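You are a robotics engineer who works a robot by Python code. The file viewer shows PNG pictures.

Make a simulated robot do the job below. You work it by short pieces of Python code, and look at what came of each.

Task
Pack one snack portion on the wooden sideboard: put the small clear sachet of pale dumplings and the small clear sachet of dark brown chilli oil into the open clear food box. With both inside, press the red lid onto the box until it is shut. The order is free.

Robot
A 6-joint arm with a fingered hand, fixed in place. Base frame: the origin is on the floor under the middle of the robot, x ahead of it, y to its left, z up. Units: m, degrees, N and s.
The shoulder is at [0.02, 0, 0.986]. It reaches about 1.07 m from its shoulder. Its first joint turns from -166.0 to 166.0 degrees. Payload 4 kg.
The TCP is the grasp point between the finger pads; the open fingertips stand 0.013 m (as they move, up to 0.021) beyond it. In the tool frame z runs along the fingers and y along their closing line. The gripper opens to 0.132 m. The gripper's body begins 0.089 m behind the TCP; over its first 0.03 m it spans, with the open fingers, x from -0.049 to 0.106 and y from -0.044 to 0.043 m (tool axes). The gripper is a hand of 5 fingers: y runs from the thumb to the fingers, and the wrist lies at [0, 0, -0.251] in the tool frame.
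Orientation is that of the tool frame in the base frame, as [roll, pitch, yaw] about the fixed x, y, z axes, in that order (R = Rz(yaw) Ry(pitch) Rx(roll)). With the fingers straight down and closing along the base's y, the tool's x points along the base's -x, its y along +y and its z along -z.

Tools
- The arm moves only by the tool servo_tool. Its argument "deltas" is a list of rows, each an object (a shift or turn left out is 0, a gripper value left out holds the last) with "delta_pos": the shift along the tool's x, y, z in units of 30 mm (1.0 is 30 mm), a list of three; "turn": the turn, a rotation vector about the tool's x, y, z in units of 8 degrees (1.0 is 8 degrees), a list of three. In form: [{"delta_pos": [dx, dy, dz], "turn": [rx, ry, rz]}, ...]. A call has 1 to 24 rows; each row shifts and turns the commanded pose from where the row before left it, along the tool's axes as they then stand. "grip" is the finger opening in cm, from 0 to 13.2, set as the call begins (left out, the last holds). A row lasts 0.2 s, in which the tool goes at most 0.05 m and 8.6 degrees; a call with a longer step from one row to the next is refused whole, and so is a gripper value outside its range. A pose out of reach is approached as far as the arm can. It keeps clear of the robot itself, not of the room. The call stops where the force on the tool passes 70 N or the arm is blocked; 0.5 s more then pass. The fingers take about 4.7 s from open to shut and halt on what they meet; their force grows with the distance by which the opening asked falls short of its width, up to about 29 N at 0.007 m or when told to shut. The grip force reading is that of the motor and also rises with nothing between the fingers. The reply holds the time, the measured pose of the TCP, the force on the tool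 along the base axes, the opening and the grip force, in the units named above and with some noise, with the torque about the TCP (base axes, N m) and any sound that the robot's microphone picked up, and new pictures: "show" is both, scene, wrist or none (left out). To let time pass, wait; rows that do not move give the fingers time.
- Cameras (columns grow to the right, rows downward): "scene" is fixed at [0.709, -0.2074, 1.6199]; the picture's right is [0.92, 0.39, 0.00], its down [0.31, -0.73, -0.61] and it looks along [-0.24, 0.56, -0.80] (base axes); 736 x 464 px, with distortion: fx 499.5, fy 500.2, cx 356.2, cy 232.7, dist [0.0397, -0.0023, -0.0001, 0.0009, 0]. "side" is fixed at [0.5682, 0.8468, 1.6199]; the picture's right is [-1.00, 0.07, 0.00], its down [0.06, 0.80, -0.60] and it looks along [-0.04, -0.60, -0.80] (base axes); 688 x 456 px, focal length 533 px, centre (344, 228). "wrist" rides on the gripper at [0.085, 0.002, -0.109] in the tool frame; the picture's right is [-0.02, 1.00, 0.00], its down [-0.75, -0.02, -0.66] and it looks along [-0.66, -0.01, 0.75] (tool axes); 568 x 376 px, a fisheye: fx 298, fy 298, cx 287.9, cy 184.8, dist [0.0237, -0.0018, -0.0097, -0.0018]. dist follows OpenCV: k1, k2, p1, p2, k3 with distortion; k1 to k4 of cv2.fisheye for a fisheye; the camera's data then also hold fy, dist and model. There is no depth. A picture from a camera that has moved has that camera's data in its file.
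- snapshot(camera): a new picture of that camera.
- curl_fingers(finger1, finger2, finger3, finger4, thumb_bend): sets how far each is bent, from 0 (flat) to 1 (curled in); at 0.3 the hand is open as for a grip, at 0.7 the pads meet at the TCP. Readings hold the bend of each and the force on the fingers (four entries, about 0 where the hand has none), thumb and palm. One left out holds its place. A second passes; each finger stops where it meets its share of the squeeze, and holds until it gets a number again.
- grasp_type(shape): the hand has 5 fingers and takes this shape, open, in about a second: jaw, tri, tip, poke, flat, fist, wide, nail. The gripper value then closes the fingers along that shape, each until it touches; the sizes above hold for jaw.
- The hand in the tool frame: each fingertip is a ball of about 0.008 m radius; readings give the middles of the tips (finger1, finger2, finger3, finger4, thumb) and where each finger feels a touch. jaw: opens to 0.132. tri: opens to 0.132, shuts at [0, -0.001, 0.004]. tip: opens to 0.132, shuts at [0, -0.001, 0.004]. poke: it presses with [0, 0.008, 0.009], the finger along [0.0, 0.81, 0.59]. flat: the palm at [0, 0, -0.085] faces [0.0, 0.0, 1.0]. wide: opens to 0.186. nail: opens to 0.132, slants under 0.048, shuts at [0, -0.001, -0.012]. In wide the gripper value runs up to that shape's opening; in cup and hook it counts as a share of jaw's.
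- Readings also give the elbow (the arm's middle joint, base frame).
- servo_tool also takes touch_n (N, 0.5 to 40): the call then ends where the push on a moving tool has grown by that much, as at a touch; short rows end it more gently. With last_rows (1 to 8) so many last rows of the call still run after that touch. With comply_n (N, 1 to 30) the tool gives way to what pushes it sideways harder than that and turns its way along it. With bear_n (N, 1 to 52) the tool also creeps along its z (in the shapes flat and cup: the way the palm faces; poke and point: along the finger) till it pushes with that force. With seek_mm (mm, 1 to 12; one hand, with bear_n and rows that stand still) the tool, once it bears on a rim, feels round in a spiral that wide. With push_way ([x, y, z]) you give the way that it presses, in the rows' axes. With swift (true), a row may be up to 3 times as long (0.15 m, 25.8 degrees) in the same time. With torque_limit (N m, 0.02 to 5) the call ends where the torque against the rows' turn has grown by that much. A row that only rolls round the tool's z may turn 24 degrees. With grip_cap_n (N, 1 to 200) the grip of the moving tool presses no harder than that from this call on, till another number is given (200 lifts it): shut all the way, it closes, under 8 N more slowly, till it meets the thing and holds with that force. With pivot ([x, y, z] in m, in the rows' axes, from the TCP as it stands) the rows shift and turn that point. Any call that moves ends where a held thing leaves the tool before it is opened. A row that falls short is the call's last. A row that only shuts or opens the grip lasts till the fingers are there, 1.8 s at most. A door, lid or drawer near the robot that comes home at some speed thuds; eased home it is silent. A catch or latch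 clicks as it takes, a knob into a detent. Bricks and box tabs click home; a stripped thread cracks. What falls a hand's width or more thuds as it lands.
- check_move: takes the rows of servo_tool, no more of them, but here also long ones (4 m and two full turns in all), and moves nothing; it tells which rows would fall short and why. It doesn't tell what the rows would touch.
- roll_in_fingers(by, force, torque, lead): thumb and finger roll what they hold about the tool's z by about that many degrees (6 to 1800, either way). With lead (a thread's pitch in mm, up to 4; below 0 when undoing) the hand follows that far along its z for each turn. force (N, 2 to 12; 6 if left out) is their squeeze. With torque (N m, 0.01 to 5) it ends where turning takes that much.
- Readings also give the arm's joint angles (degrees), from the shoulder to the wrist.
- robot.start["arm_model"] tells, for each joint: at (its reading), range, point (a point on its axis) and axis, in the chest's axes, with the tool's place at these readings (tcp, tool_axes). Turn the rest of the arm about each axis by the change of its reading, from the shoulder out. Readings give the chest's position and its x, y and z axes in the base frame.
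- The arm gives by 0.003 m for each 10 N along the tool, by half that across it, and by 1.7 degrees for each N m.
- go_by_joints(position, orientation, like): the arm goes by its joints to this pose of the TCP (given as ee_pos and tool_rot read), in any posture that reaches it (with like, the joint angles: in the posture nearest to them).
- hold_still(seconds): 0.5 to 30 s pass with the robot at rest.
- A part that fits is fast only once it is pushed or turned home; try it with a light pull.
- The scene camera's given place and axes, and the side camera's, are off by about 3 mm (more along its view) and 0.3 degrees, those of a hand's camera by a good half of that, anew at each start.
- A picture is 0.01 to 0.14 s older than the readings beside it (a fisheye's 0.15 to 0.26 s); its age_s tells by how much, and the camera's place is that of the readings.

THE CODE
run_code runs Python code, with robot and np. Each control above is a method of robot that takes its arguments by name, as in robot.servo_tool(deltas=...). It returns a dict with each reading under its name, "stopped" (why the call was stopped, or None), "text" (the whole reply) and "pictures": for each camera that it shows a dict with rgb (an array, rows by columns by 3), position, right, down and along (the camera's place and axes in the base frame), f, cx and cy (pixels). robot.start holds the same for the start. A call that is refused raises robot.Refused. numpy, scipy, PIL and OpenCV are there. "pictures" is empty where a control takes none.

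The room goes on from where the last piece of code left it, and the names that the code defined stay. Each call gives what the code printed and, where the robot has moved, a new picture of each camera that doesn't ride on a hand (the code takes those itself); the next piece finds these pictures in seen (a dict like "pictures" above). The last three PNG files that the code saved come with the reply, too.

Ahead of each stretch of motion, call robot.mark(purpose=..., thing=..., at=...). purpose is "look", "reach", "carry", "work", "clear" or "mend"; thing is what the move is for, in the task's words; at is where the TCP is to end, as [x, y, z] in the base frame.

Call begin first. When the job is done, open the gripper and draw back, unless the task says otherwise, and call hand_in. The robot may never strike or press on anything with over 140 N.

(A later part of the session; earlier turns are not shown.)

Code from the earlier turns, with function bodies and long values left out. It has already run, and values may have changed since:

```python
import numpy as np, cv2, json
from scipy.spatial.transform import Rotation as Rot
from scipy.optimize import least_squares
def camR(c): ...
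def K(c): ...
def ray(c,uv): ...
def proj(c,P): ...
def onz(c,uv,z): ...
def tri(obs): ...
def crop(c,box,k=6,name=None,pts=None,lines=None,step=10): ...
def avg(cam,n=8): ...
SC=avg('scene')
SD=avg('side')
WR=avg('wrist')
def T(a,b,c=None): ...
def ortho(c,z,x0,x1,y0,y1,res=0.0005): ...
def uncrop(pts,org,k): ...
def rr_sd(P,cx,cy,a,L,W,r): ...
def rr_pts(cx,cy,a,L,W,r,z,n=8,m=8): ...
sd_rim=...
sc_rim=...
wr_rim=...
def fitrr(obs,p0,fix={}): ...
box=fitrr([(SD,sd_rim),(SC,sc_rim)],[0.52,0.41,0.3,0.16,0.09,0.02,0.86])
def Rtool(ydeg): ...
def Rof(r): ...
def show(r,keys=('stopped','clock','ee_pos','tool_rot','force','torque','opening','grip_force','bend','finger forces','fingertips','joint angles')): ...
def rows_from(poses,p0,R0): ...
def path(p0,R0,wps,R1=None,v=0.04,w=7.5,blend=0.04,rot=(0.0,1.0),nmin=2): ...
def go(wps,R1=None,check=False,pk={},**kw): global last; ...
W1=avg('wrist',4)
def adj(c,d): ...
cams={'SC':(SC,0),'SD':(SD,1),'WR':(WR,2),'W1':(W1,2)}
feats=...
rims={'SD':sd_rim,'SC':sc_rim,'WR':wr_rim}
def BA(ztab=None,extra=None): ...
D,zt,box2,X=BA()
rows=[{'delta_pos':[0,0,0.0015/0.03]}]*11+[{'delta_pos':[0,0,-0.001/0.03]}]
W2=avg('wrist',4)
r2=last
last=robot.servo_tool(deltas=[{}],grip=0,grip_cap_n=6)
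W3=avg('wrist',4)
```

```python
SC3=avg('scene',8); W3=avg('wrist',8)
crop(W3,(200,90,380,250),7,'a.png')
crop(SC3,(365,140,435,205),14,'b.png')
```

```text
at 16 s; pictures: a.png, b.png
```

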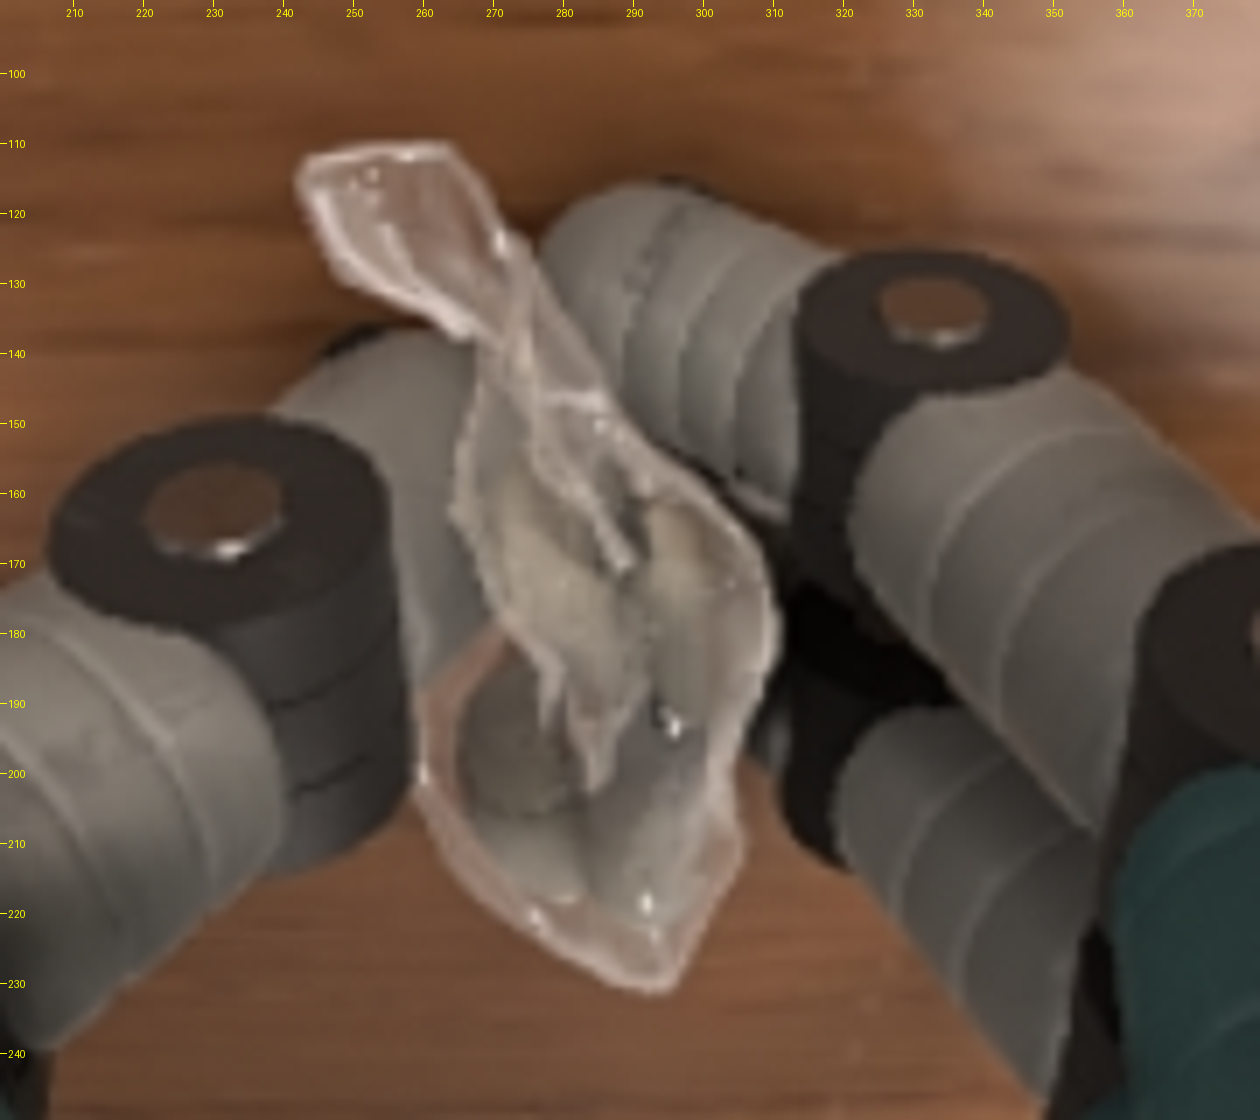

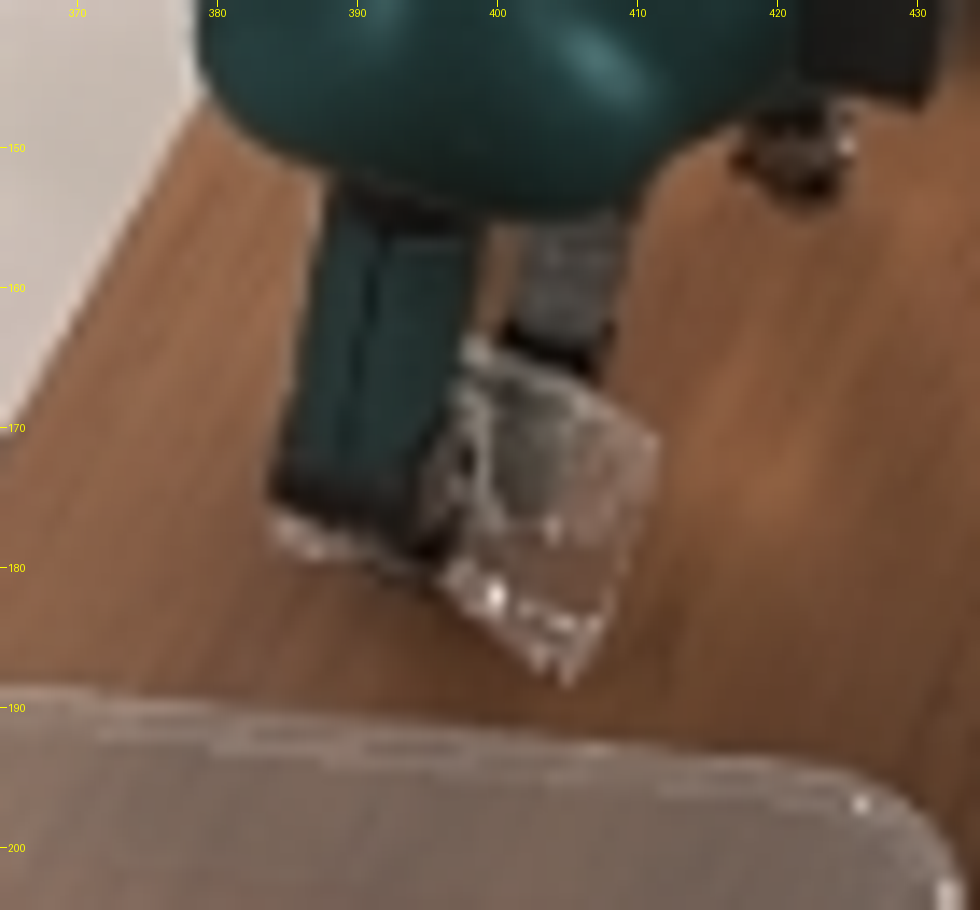

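```python
def toolpt(c,r,uv,xt):
    c=adj(c,D[2]); R=Rof(r); o=R.T@(np.array(c['position'])-r['ee_pos']); d=ray(c,uv)@R
    return o+d*((xt-o[0])/d[:,0])[:,None]
print('idle',toolpt(W3,last,[(500.5,144.5),(505,107)],0.045).round(4))
print('act closed',toolpt(W3,last,[(389,181.5),(331.5,133.5)],0.022).round(4))
print('thumb closed',toolpt(W3,last,[(160.5,208.5),(226,161)],0.011).round(4))
print('act 107',toolpt(W2,r2,[(447.5,145)],0.022).round(4))
print('thumb 107',toolpt(W2,r2,[(111,226.5),(137.5,169.5)],0.011).round(4))
robot.mark(purpose='carry',thing='sachet of pale dumplings',at=[0.533,0.416,0.822])
p=np.array(last['ee_pos'])
go([p+[0,0,0.06]],pk=dict(v=0.012))
W4=avg('wrist',1); SC4=avg('scene',2)
crop(W4,(0,0,568,376),2,'a.png',step=50)
crop(SC4,(345,110,445,245),8,'b.png')
```

```text
idle [[ 0.045   0.0647 -0.0466]
 [ 0.045   0.0869 -0.0187]]
act closed [[ 0.022   0.0344 -0.0365]
 [ 0.022   0.0181 -0.0059]]
thumb closed [[ 0.011  -0.0481 -0.0373]
 [ 0.011  -0.0268 -0.0089]]
act 107 [[ 0.022   0.0689 -0.0143]]
thumb 107 [[ 0.011  -0.065  -0.0476]
 [ 0.011  -0.0669 -0.0135]]
clock: 18.0
ee_pos: [0.4868, 0.5498, 0.8735]
tool_rot: [179.7, -0.1, -179.0]
force: [-0.1, 0.2, -0.4]
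torque: [0.02, -0.05, -0.01]
opening: 0.0004
grip_force: 6.4
shape: tri
bend: [0.18, 0.71, 0.71, 0.18, 0.68]
finger forces: [0.0, 0.0, 0.0, 0.1, 0.1, 0.0]
fingertips: [[0.035, 0.0848, 0.0008], [0.0127, 0.0034, 0.0057], [-0.0117, 0.0029, 0.0074], [-0.0349, 0.0856, 0.0013], [-0.0001, -0.0127, 0.0022]]
joint angles: [-49.5, 51.1, 0.0, 63.9, -0.6, 64.8, -40.9]
elbow: [0.266, 0.2863, 1.2387]
joints allow a turn about the tool's z of: [210.0, -130.0]
chest position: [0.0009, 0.0001, 0.9851]
chest axes: [[1.0, 0.0, 0.0], [0.0, 1.0, 0.0], [0.0, 0.0, 1.0]]
at 18 s; pictures: scene, side, a.png, b.png
```

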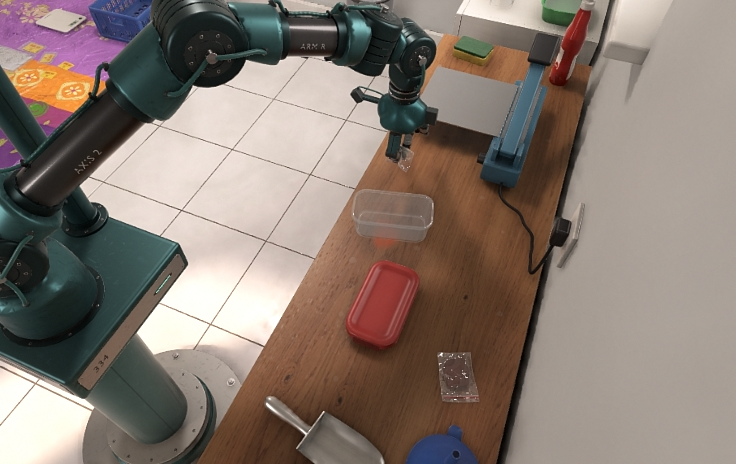

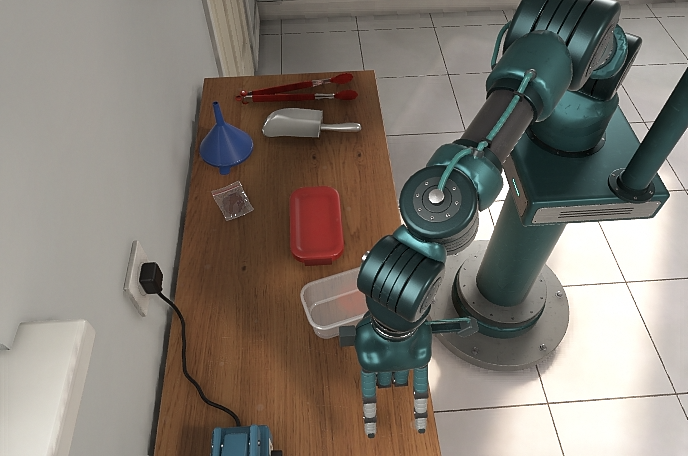

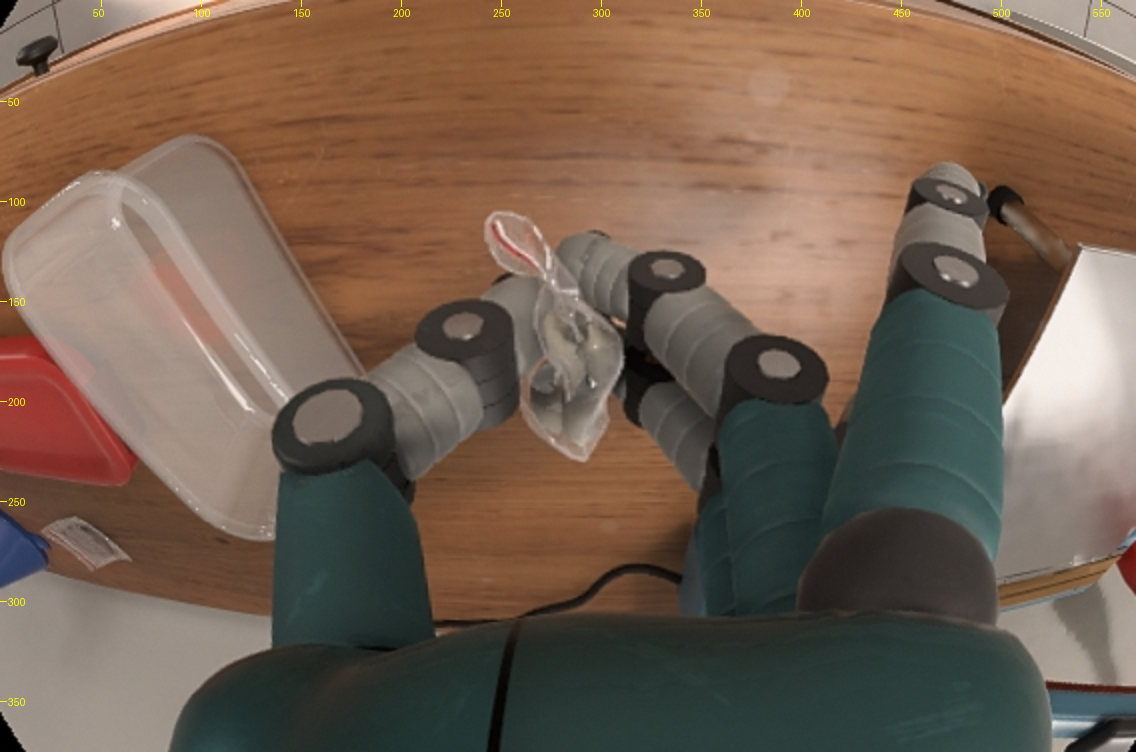

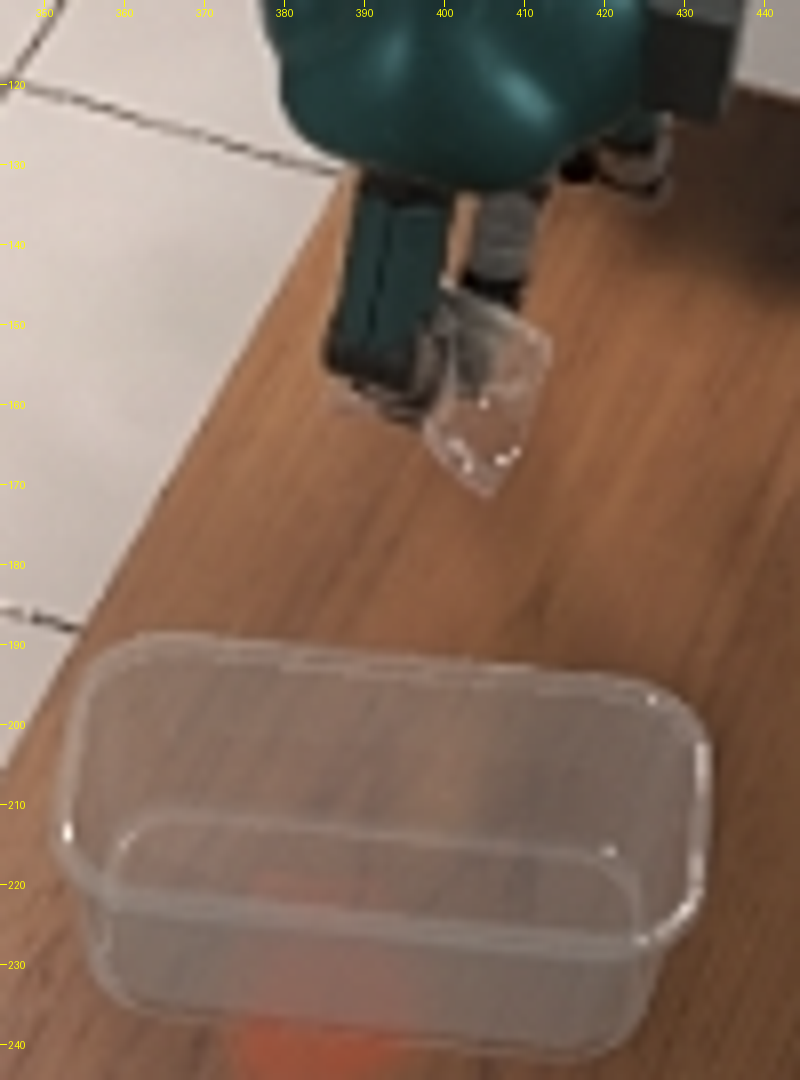

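```python
def Rtilt(ydeg,t):
    R=Rtool(ydeg)@Rot.from_euler('x',-t,degrees=True).as_matrix(); assert R[2,1]*t>=0; return R
bc=box2[:2]; ba=np.degrees(box2[2]); bu=np.array([np.cos(box2[2]),np.sin(box2[2])])
t1=bc+0.024*bu
p=np.array(last['ee_pos'])
go([(p[0],p[1],0.915),(*t1,0.915),(*t1,0.885)],Rtilt(ba,30),pk=dict(v=0.025,w=7))
r5=last
W5=avg('wrist',1); SC5=avg('scene',2); SD5=avg('side',2)
crop(W5,(0,0,568,376),2,'a.png',step=50,lines=[proj(adj(W5,D[2]),rr_pts(*box2))])
crop(SC5,(335,130,455,255),8,'b.png')
crop(SD5,(280,240,420,360),8,'c.png')
```

```text
clock: 22.6
ee_pos: [0.5442, 0.4205, 0.887]
tool_rot: [149.8, 0.0, 105.7]
force: [-0.5, -1.1, 0.6]
torque: [0.07, -0.02, -0.02]
opening: 0.0004
grip_force: 6.3
shape: tri
bend: [0.18, 0.71, 0.71, 0.18, 0.68]
finger forces: [0.0, 0.0, 0.0, 0.0, 0.1, 0.0]
fingertips: [[0.035, 0.0848, 0.0008], [0.0127, 0.0038, 0.0066], [-0.0111, 0.0048, 0.0066], [-0.0349, 0.0856, 0.0013], [0.0005, -0.011, 0.0019]]
joint angles: [-45.9, 34.3, 0.0, 103.3, 15.1, 15.4, 22.5]
elbow: [0.2243, 0.2081, 1.338]
joints allow a turn about the tool's z of: [150.0, -190.0]
chest position: [0.0009, 0.0001, 0.9851]
chest axes: [[1.0, 0.0, 0.0], [0.0, 1.0, 0.0], [0.0, 0.0, 1.0]]
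at 23 s; pictures: scene, side, a.png, b.png, c.png
```

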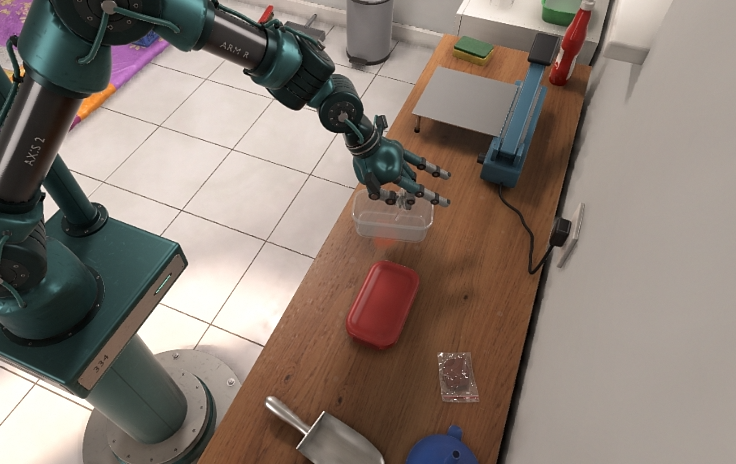

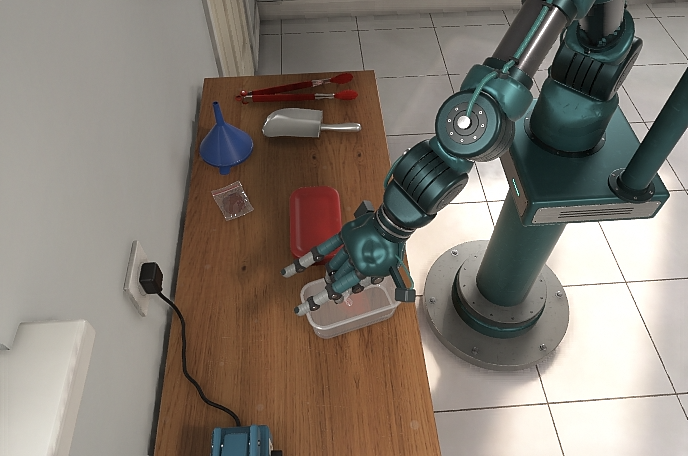

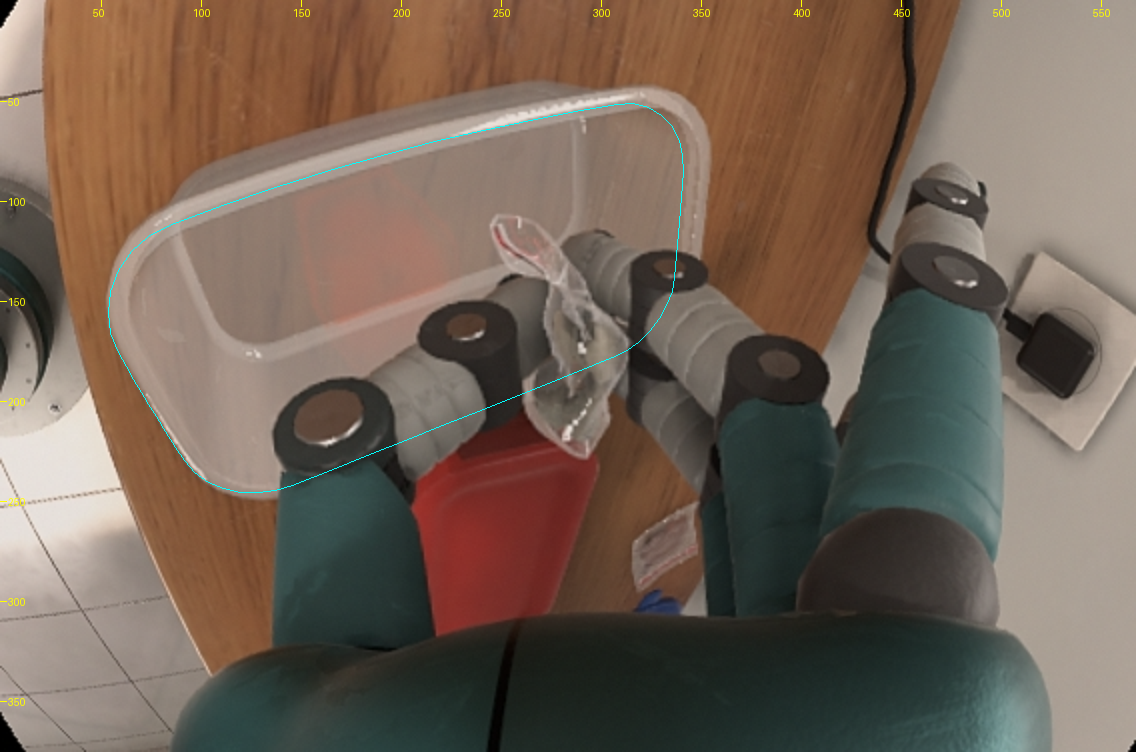

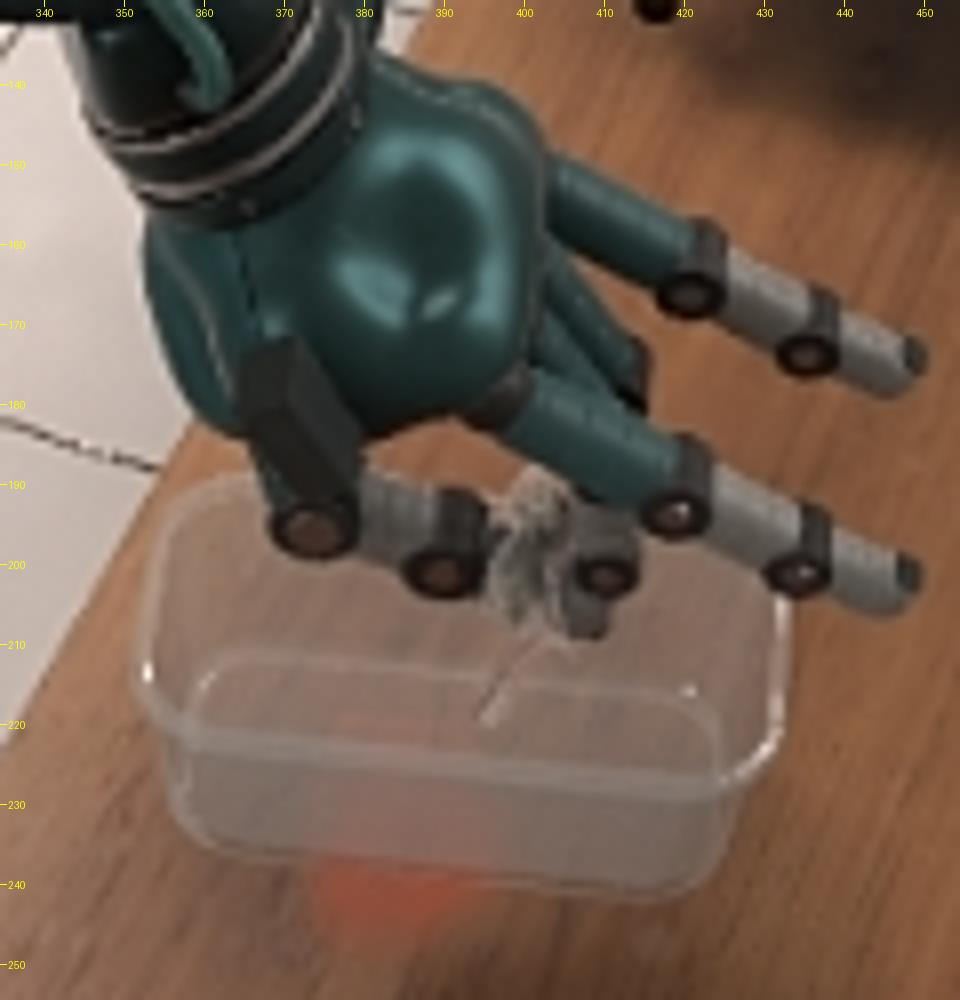

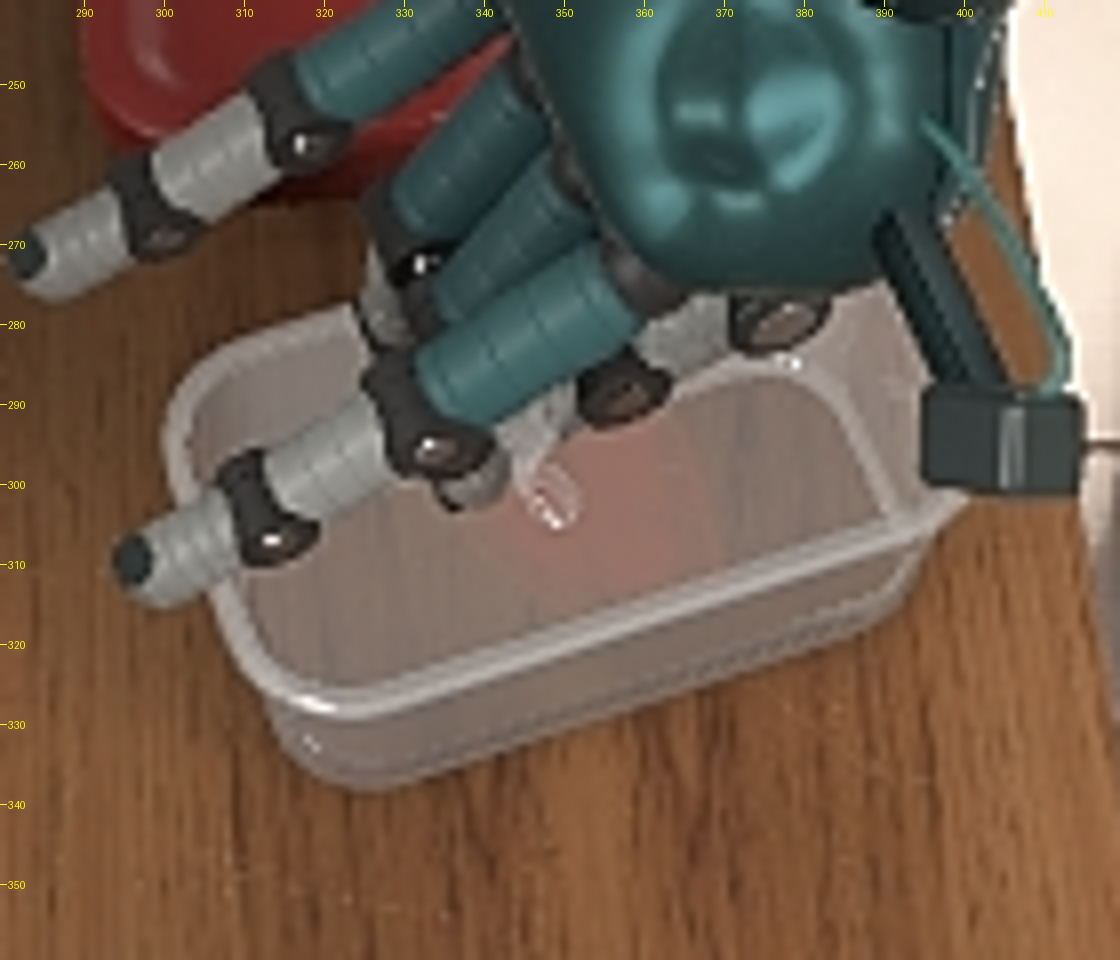

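```python
w5_rim=uncrop([(119,305),(124,268),(145,235),(180,212),(250,188),(350,159),(450,135),(550,112),(630,97),(665,99),(690,120),(701,165),(697,230),(123,345),(160,410),(200,468),(235,487),(270,490)],(0,0),2)
w4_rim=uncrop([(10,250),(25,218),(60,190),(100,176),(135,188),(170,230),(220,305),(270,385),(15,285),(60,350),(120,430),(180,495),(225,526),(262,533)],(0,0),2)
cams['W5']=(W5,2); rims['W5']=w5_rim; cams['W4']=(W4,2); rims['W4']=w4_rim
feats[4][1]['W4']=(383.5,43)
D,zt,box3,X=BA(0.7985)
fitrr([(adj(W5,D[2]),w5_rim)],box3,{3:box3[3],4:box3[4],5:box3[5]})
sc,sd,w=adj(SC5,D[0]),adj(SD5,D[1]),adj(W5,D[2])
P=tri([(sd,(350,305)),(w,(246,109))]); print(P, Rof(last).T@(P[0]-last['ee_pos']))
tips=np.array(last['fingertips'])@Rof(last).T+last['ee_pos']
crop(W5,(0,0,400,300),3,'a.png',step=50,lines=[proj(w,rr_pts(*box3))],pts=w5_rim)
crop(SC5,(335,130,455,255),8,'b.png',pts=proj(sc,tips),lines=[proj(sc,rr_pts(*box3))])
crop(SD5,(270,240,420,360),8,'c.png',pts=proj(sd,tips),lines=[proj(sd,rr_pts(*box3))])
```

```text
chi2 78.84951920031946 128 
cam [[ 0.4 -0.1 -0.2  0.4  0.1  0.7]
 [-0.6  0.1  1.   0.3  0.  -1. ]
 [-0.8  1.4  1.3  1.5 -0.7 -0.7]] 
zt 0.7986 0.0005 box [0.5273 0.4117 0.2698 0.1578 0.0853 0.0246 0.8566] 15.460301325456223 [0.0006 0.0006 0.0047 0.0007 0.0005 0.0009 0.0007]
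c [0.5274 0.4121] ang 15.63 LWr [0.1578 0.0853 0.0246] z 0.8573 rms 0.00035
(array([0.53167636, 0.43598396, 0.864096  ]), [array([0. , 0.1]), array([0.1, 0.3])]) [ 0.01829518 -0.01831993  0.01583837]
at 23 s; pictures: a.png, b.png, c.png
```

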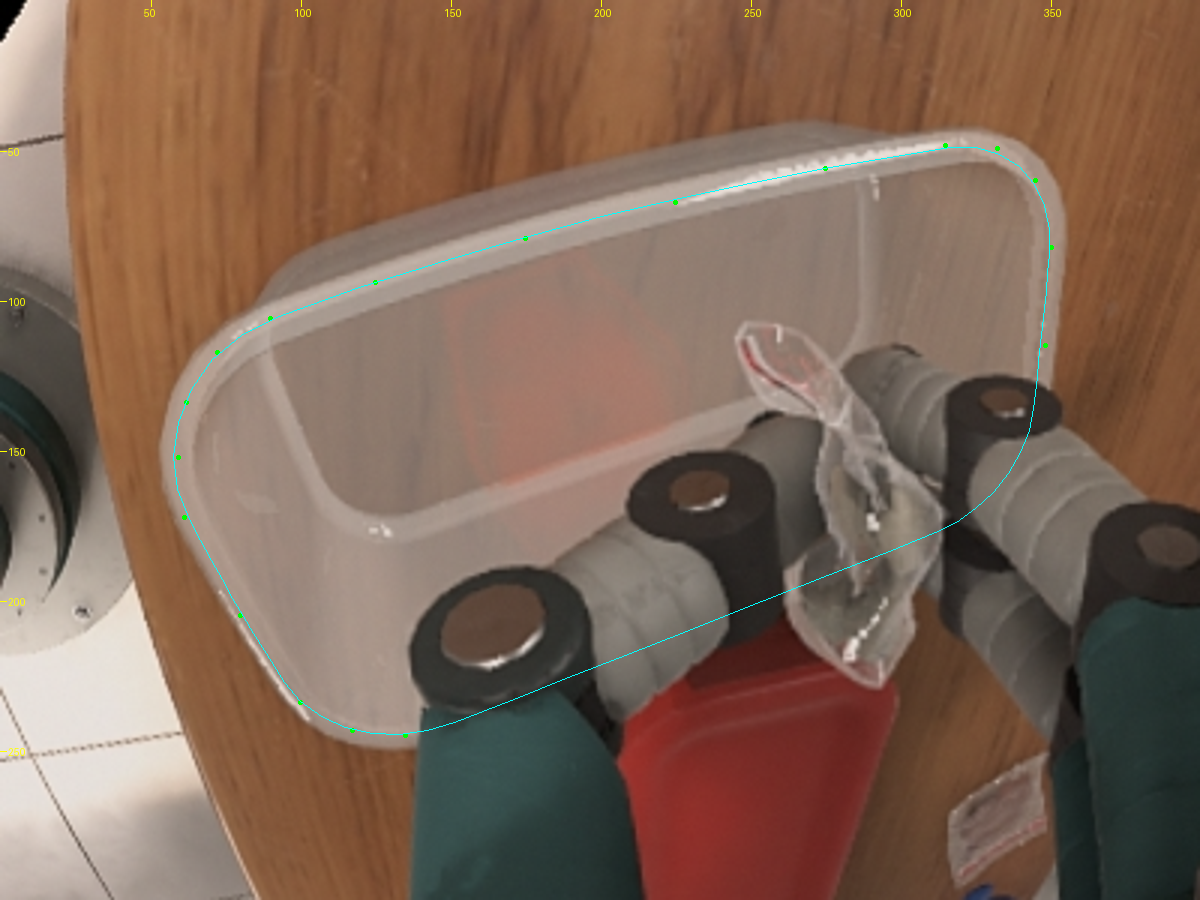

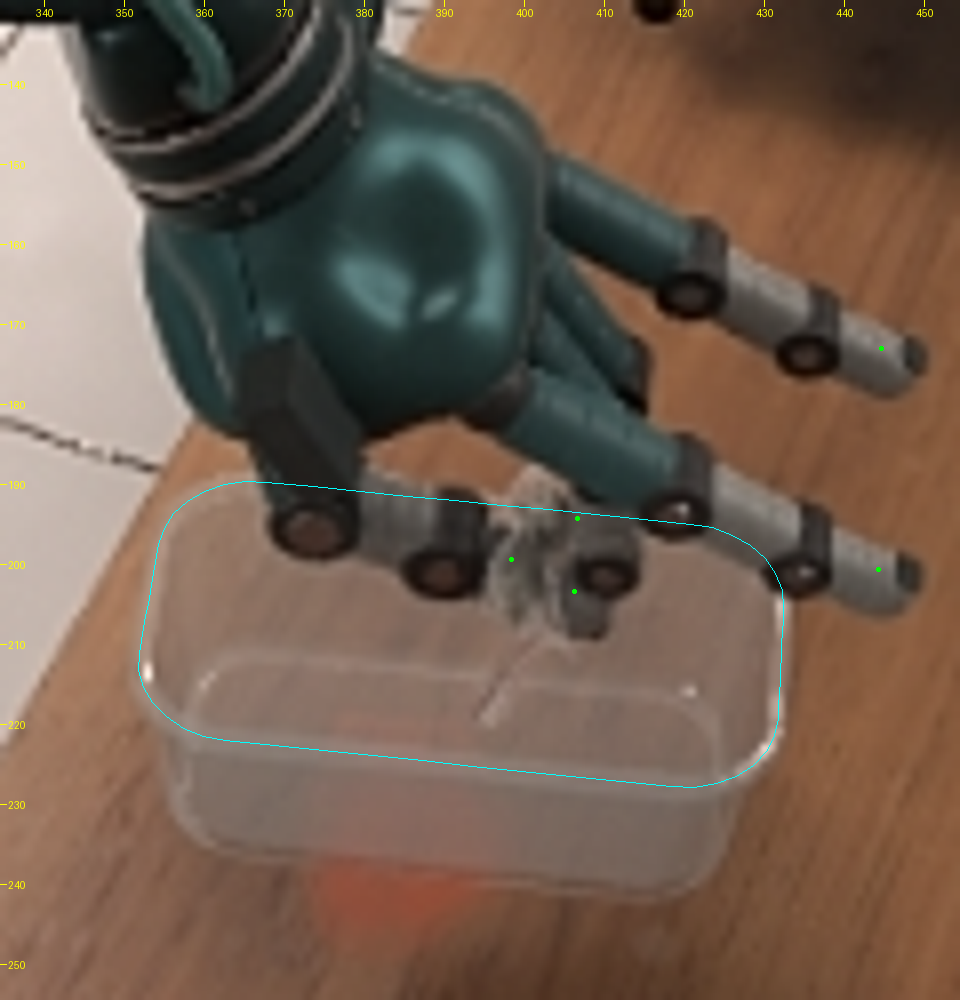

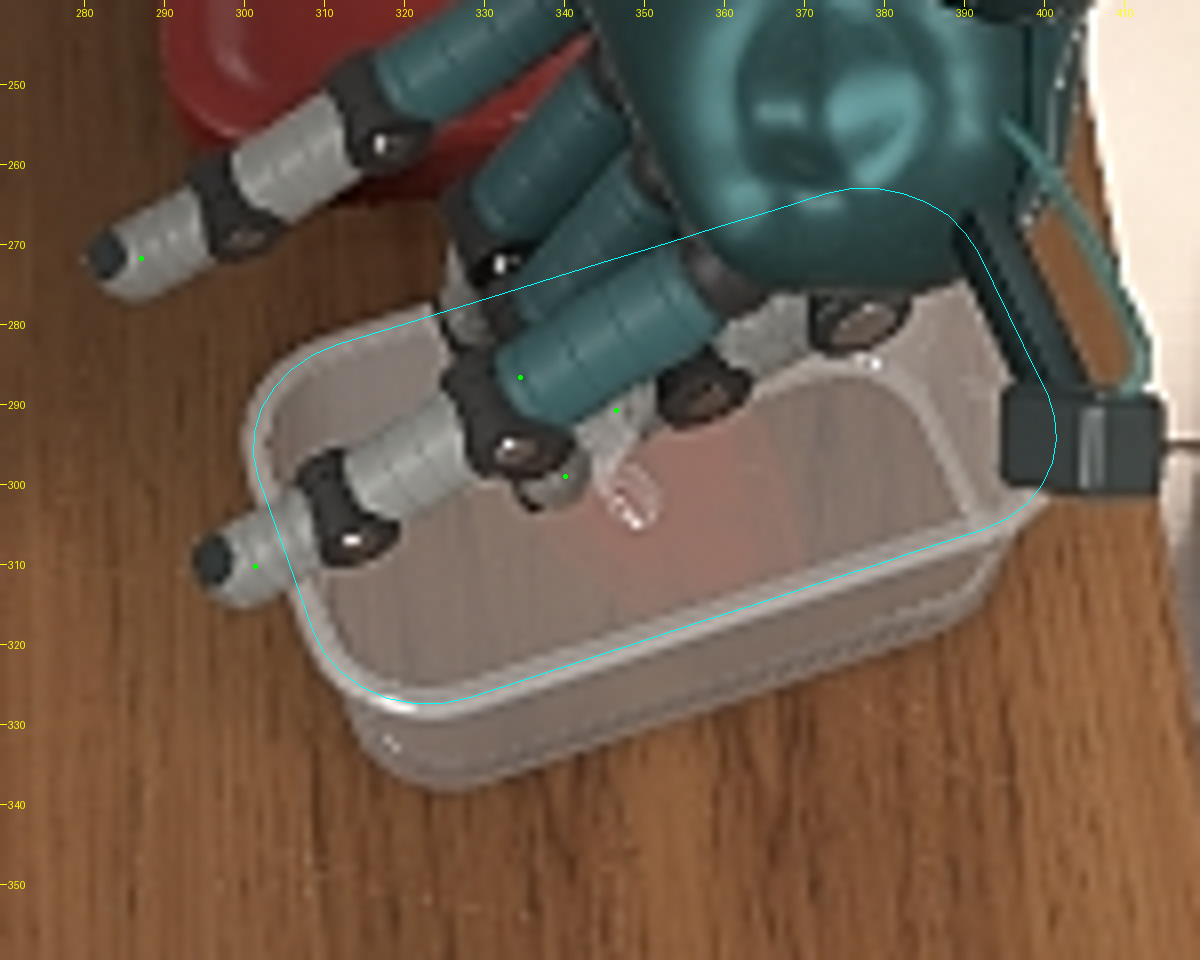

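```python
def intool(c,r):
    R=Rof(r); c2=dict(c); c2['position']=R.T@(np.array(c['position'])-r['ee_pos'])
    for k in('right','down','along'): c2[k]=R.T@np.array(c[k])
    return c2
r4={'ee_pos':[0.4868,0.5498,0.8735],'tool_rot':[179.7,-0.1,-179.0]}
a=intool(adj(SC4,D[0]),r4); b=intool(sc,r5); w4=intool(adj(W4,D[2]),r4)
print(tri([(a,(405.3,171.3)),(b,(395.2,220))]))
print(tri([(a,(413,152.5)),(w4,(291,230))]))
print(tri([(a,(399.5,144.7)),(w4,(284,200))]))
print(tri([(a,(385.7,159)),(w4,(244,108))]))
```

```text
(array([-0.02863985, -0.02636101,  0.02425183]), [array([0.3, 0.4]), array([ 0.1, -0.5])])
(array([-0.034105  , -0.00174083, -0.0125012 ]), [array([ 0.2, -0.2]), array([-1., -1.])])
(array([-0.00294158, -0.00343697, -0.02395937]), [array([-0.2,  0.2]), array([0.8, 0.9])])
(array([ 0.02039543, -0.02068183,  0.01053794]), [array([-0.5,  0.2]), array([1.4, 2. ])])
at 23 s; pictures: none, as the robot has not moved
```

```python
bc=box3[:2]; ba=15.6; bu=np.array([np.cos(np.radians(ba)),np.sin(np.radians(ba))]); bn=np.array([-bu[1],bu[0]])
t1=bc+0.027*bu+0.006*bn
go([(*t1,0.86),(*t1,0.828)],Rtilt(ba,30),pk=dict(v=0.01))
W6=avg('wrist',1)
crop(W6,(0,0,568,376),2,'a.png',step=50,lines=[proj(adj(W6,D[2]),rr_pts(*box3))])
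if last['stopped'] is None and np.linalg.norm(last['force'])<3:
    robot.mark(purpose='clear',thing='sachet of pale dumplings',at=[t1[0],t1[1],0.90])
    last=robot.servo_tool(deltas=[{}],grip=4.5,grip_cap_n=10); show(last)
W7=avg('wrist',1); SC7=avg('scene',2)
crop(W7,(0,0,568,376),2,'b.png',step=50,lines=[proj(adj(W7,D[2]),rr_pts(*box3))])
crop(SC7,(335,130,455,255),8,'c.png')
```

```text
clock: 27.5
ee_pos: [0.5524, 0.4244, 0.8259]
tool_rot: [149.8, 0.1, 105.9]
force: [-0.9, 0.0, 0.7]
torque: [-0.03, -0.02, 0.0]
opening: 0.0004
grip_force: 6.0
shape: tri
bend: [0.17, 0.71, 0.7, 0.17, 0.68]
finger forces: [0.0, 0.0, 0.0, 0.0, 0.0, 0.0]
fingertips: [[0.035, 0.0848, 0.0008], [0.0127, 0.0038, 0.0066], [-0.0122, 0.0045, 0.0076], [-0.0349, 0.0856, 0.0013], [-0.0001, -0.0101, 0.0013]]
joint angles: [-45.5, 40.3, 0.0, 103.4, 14.6, 9.4, 23.8]
elbow: [0.2496, 0.2312, 1.3049]
joints allow a turn about the tool's z of: [140.0, -190.0]
chest position: [0.0009, 0.0001, 0.9851]
chest axes: [[1.0, 0.0, 0.0], [0.0, 1.0, 0.0], [0.0, 0.0, 1.0]]
clock: 29.2
ee_pos: [0.5549, 0.4236, 0.8317]
tool_rot: [150.2, -0.1, 105.9]
force: [2.2, 1.2, 9.9]
mean force: [1.26, 0.61, 4.77]
torque: [-0.06, 0.14, -0.02]
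opening: 0.0445
grip_force: 0.1
shape: tri
bend: [0.05, 0.57, 0.56, 0.05, 0.56]
finger forces: [0.0, 0.0, 0.1, 0.0, 10.3, 0.1]
fingertips: [[0.0349, 0.0986, -0.0078], [0.0115, 0.0298, 0.0054], [-0.0122, 0.0298, 0.0057], [-0.0355, 0.0979, -0.008], [-0.0001, -0.0298, 0.0004]]
touch: [-, -, -, -, [0.0006, -0.0326, 0.0123]]
joint angles: [-45.3, 40.0, 0.0, 102.9, 14.4, 10.3, 23.5]
elbow: [0.2471, 0.2305, 1.3052]
joints allow a turn about the tool's z of: [140.0, -190.0]
chest position: [0.0008, 0.0, 0.9851]
chest axes: [[1.0, 0.0, 0.0001], [0.0, 1.0, 0.0001], [-0.0001, -0.0001, 1.0]]
at 30 s; pictures: scene, side, a.png, b.png, c.png
```

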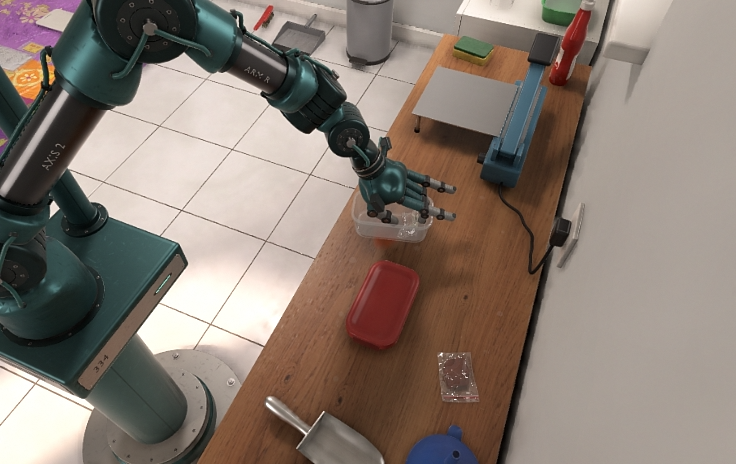

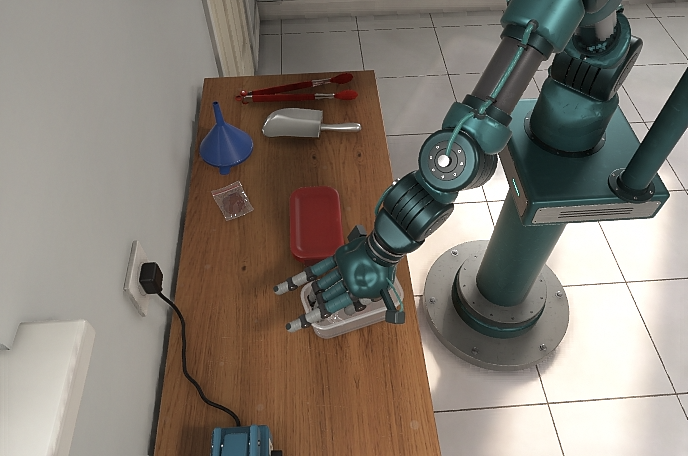

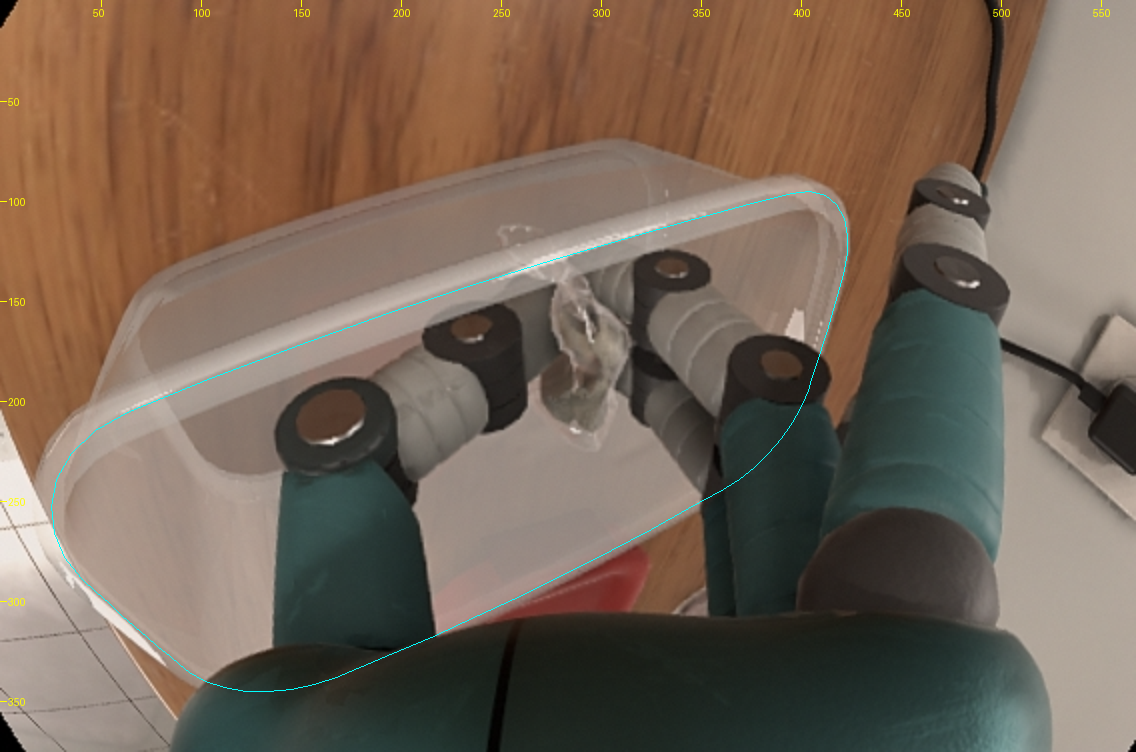

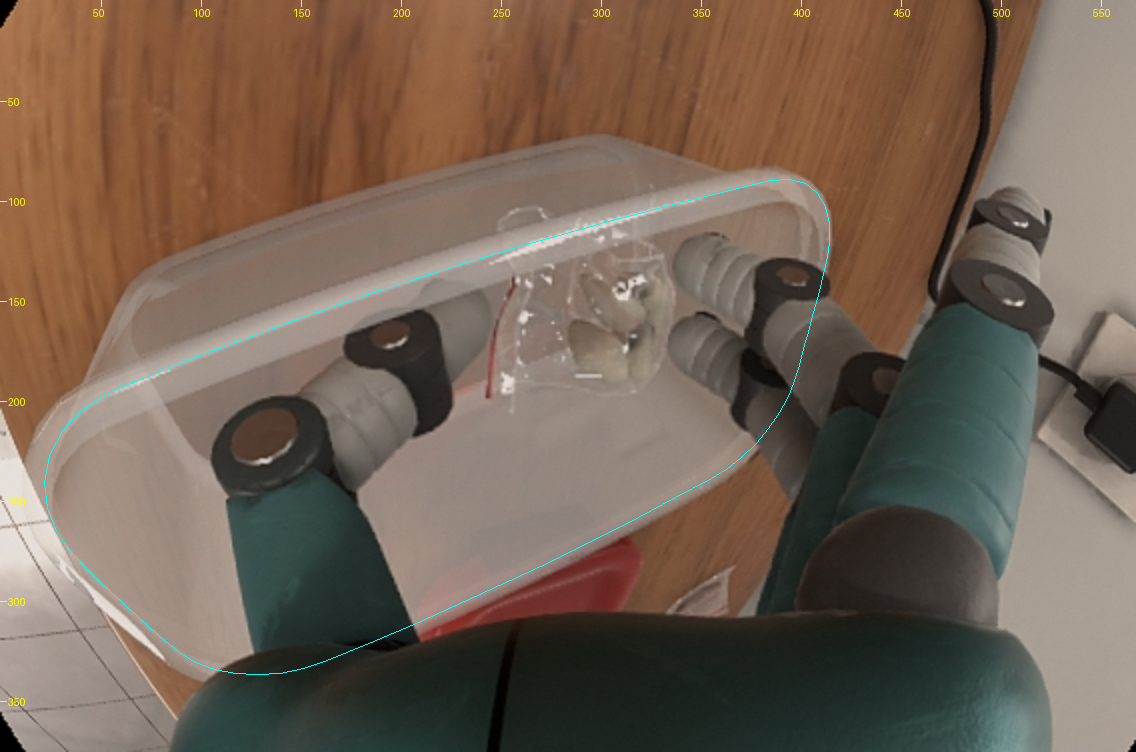

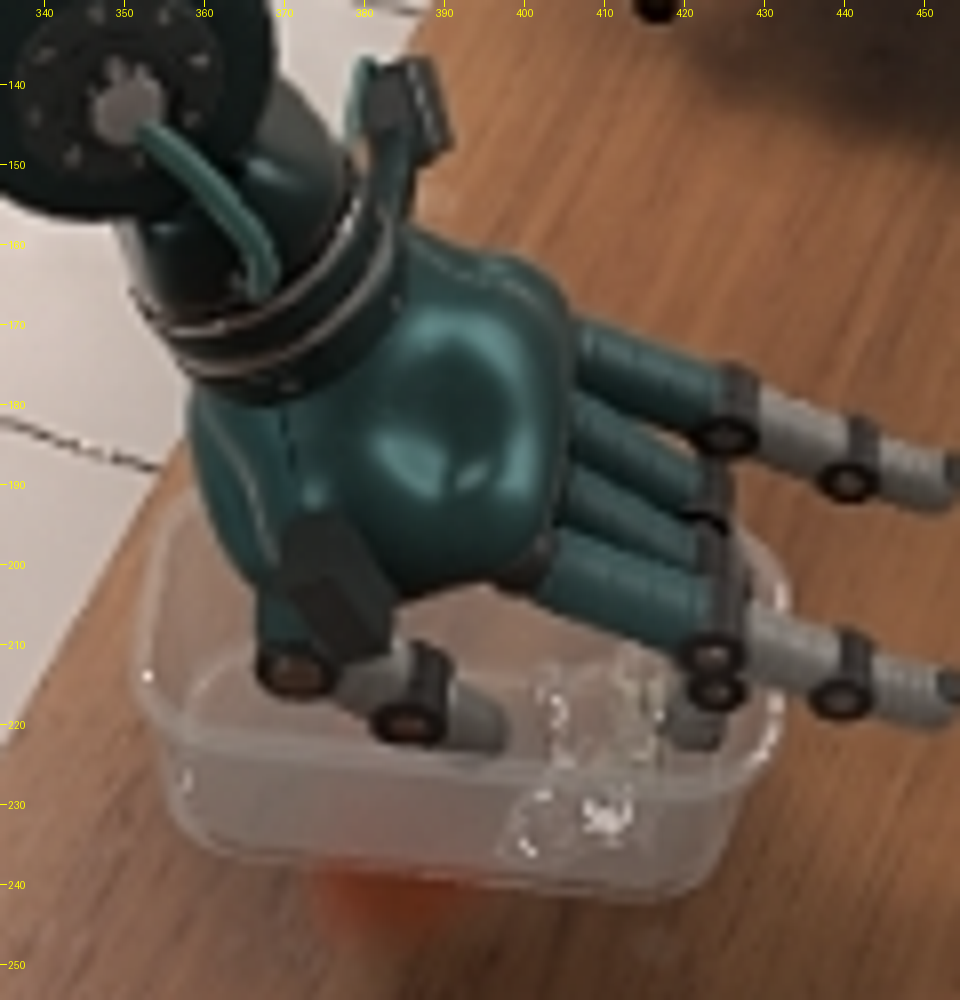

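```python
p=np.array(last['ee_pos'])
go([p+[0,0,0.075]],pk=dict(v=0.015))
W8=avg('wrist',1); SC8=avg('scene',2)
crop(W8,(0,0,568,376),2,'a.png',step=50,lines=[proj(adj(W8,D[2]),rr_pts(*box3))])
crop(SC8,(335,130,455,255),8,'b.png')
SCa,SDa=adj(SC,D[0]),adj(SD,D[1])
oil=np.array([tri([(SCa,a),(SDa,b)])[0] for a,b in [((436.7,351.7),(253.5,208.7)),((470.3,351.7),(226,220.6)),((479,401.3),(210.3,191.2)),((441.8,401),(238.6,180))]]); print(oil,oil.mean(0))
```

```text
clock: 32.5
ee_pos: [0.5526, 0.4238, 0.9014]
tool_rot: [150.3, 0.1, 105.9]
force: [0.0, -0.5, 0.4]
torque: [-0.03, -0.04, -0.02]
opening: 0.0445
grip_force: 0.0
shape: tri
bend: [0.01, 0.57, 0.56, 0.01, 0.56]
finger forces: [0.0, 0.0, 0.0, 0.1, 0.1, 0.0]
fingertips: [[0.0344, 0.1015, -0.0121], [0.0115, 0.0298, 0.0054], [-0.0122, 0.0298, 0.0057], [-0.0351, 0.1017, -0.012], [-0.0003, -0.0336, 0.0028]]
joint angles: [-45.6, 34.0, 0.0, 100.5, 15.1, 18.6, 21.4]
elbow: [0.2232, 0.2047, 1.341]
joints allow a turn about the tool's z of: [150.0, -190.0]
chest position: [0.0009, 0.0001, 0.9851]
chest axes: [[1.0, 0.0, 0.0], [0.0, 1.0, 0.0], [0.0, 0.0, 1.0]]
[[0.69898313 0.17903534 0.80691079]
 [0.75179504 0.20282847 0.80491496]
 [0.78714616 0.12528209 0.80492953]
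 [0.73149135 0.10112515 0.80677412]] [0.74235392 0.15206776 0.80588235]
at 33 s; pictures: scene, side, a.png, b.png
```

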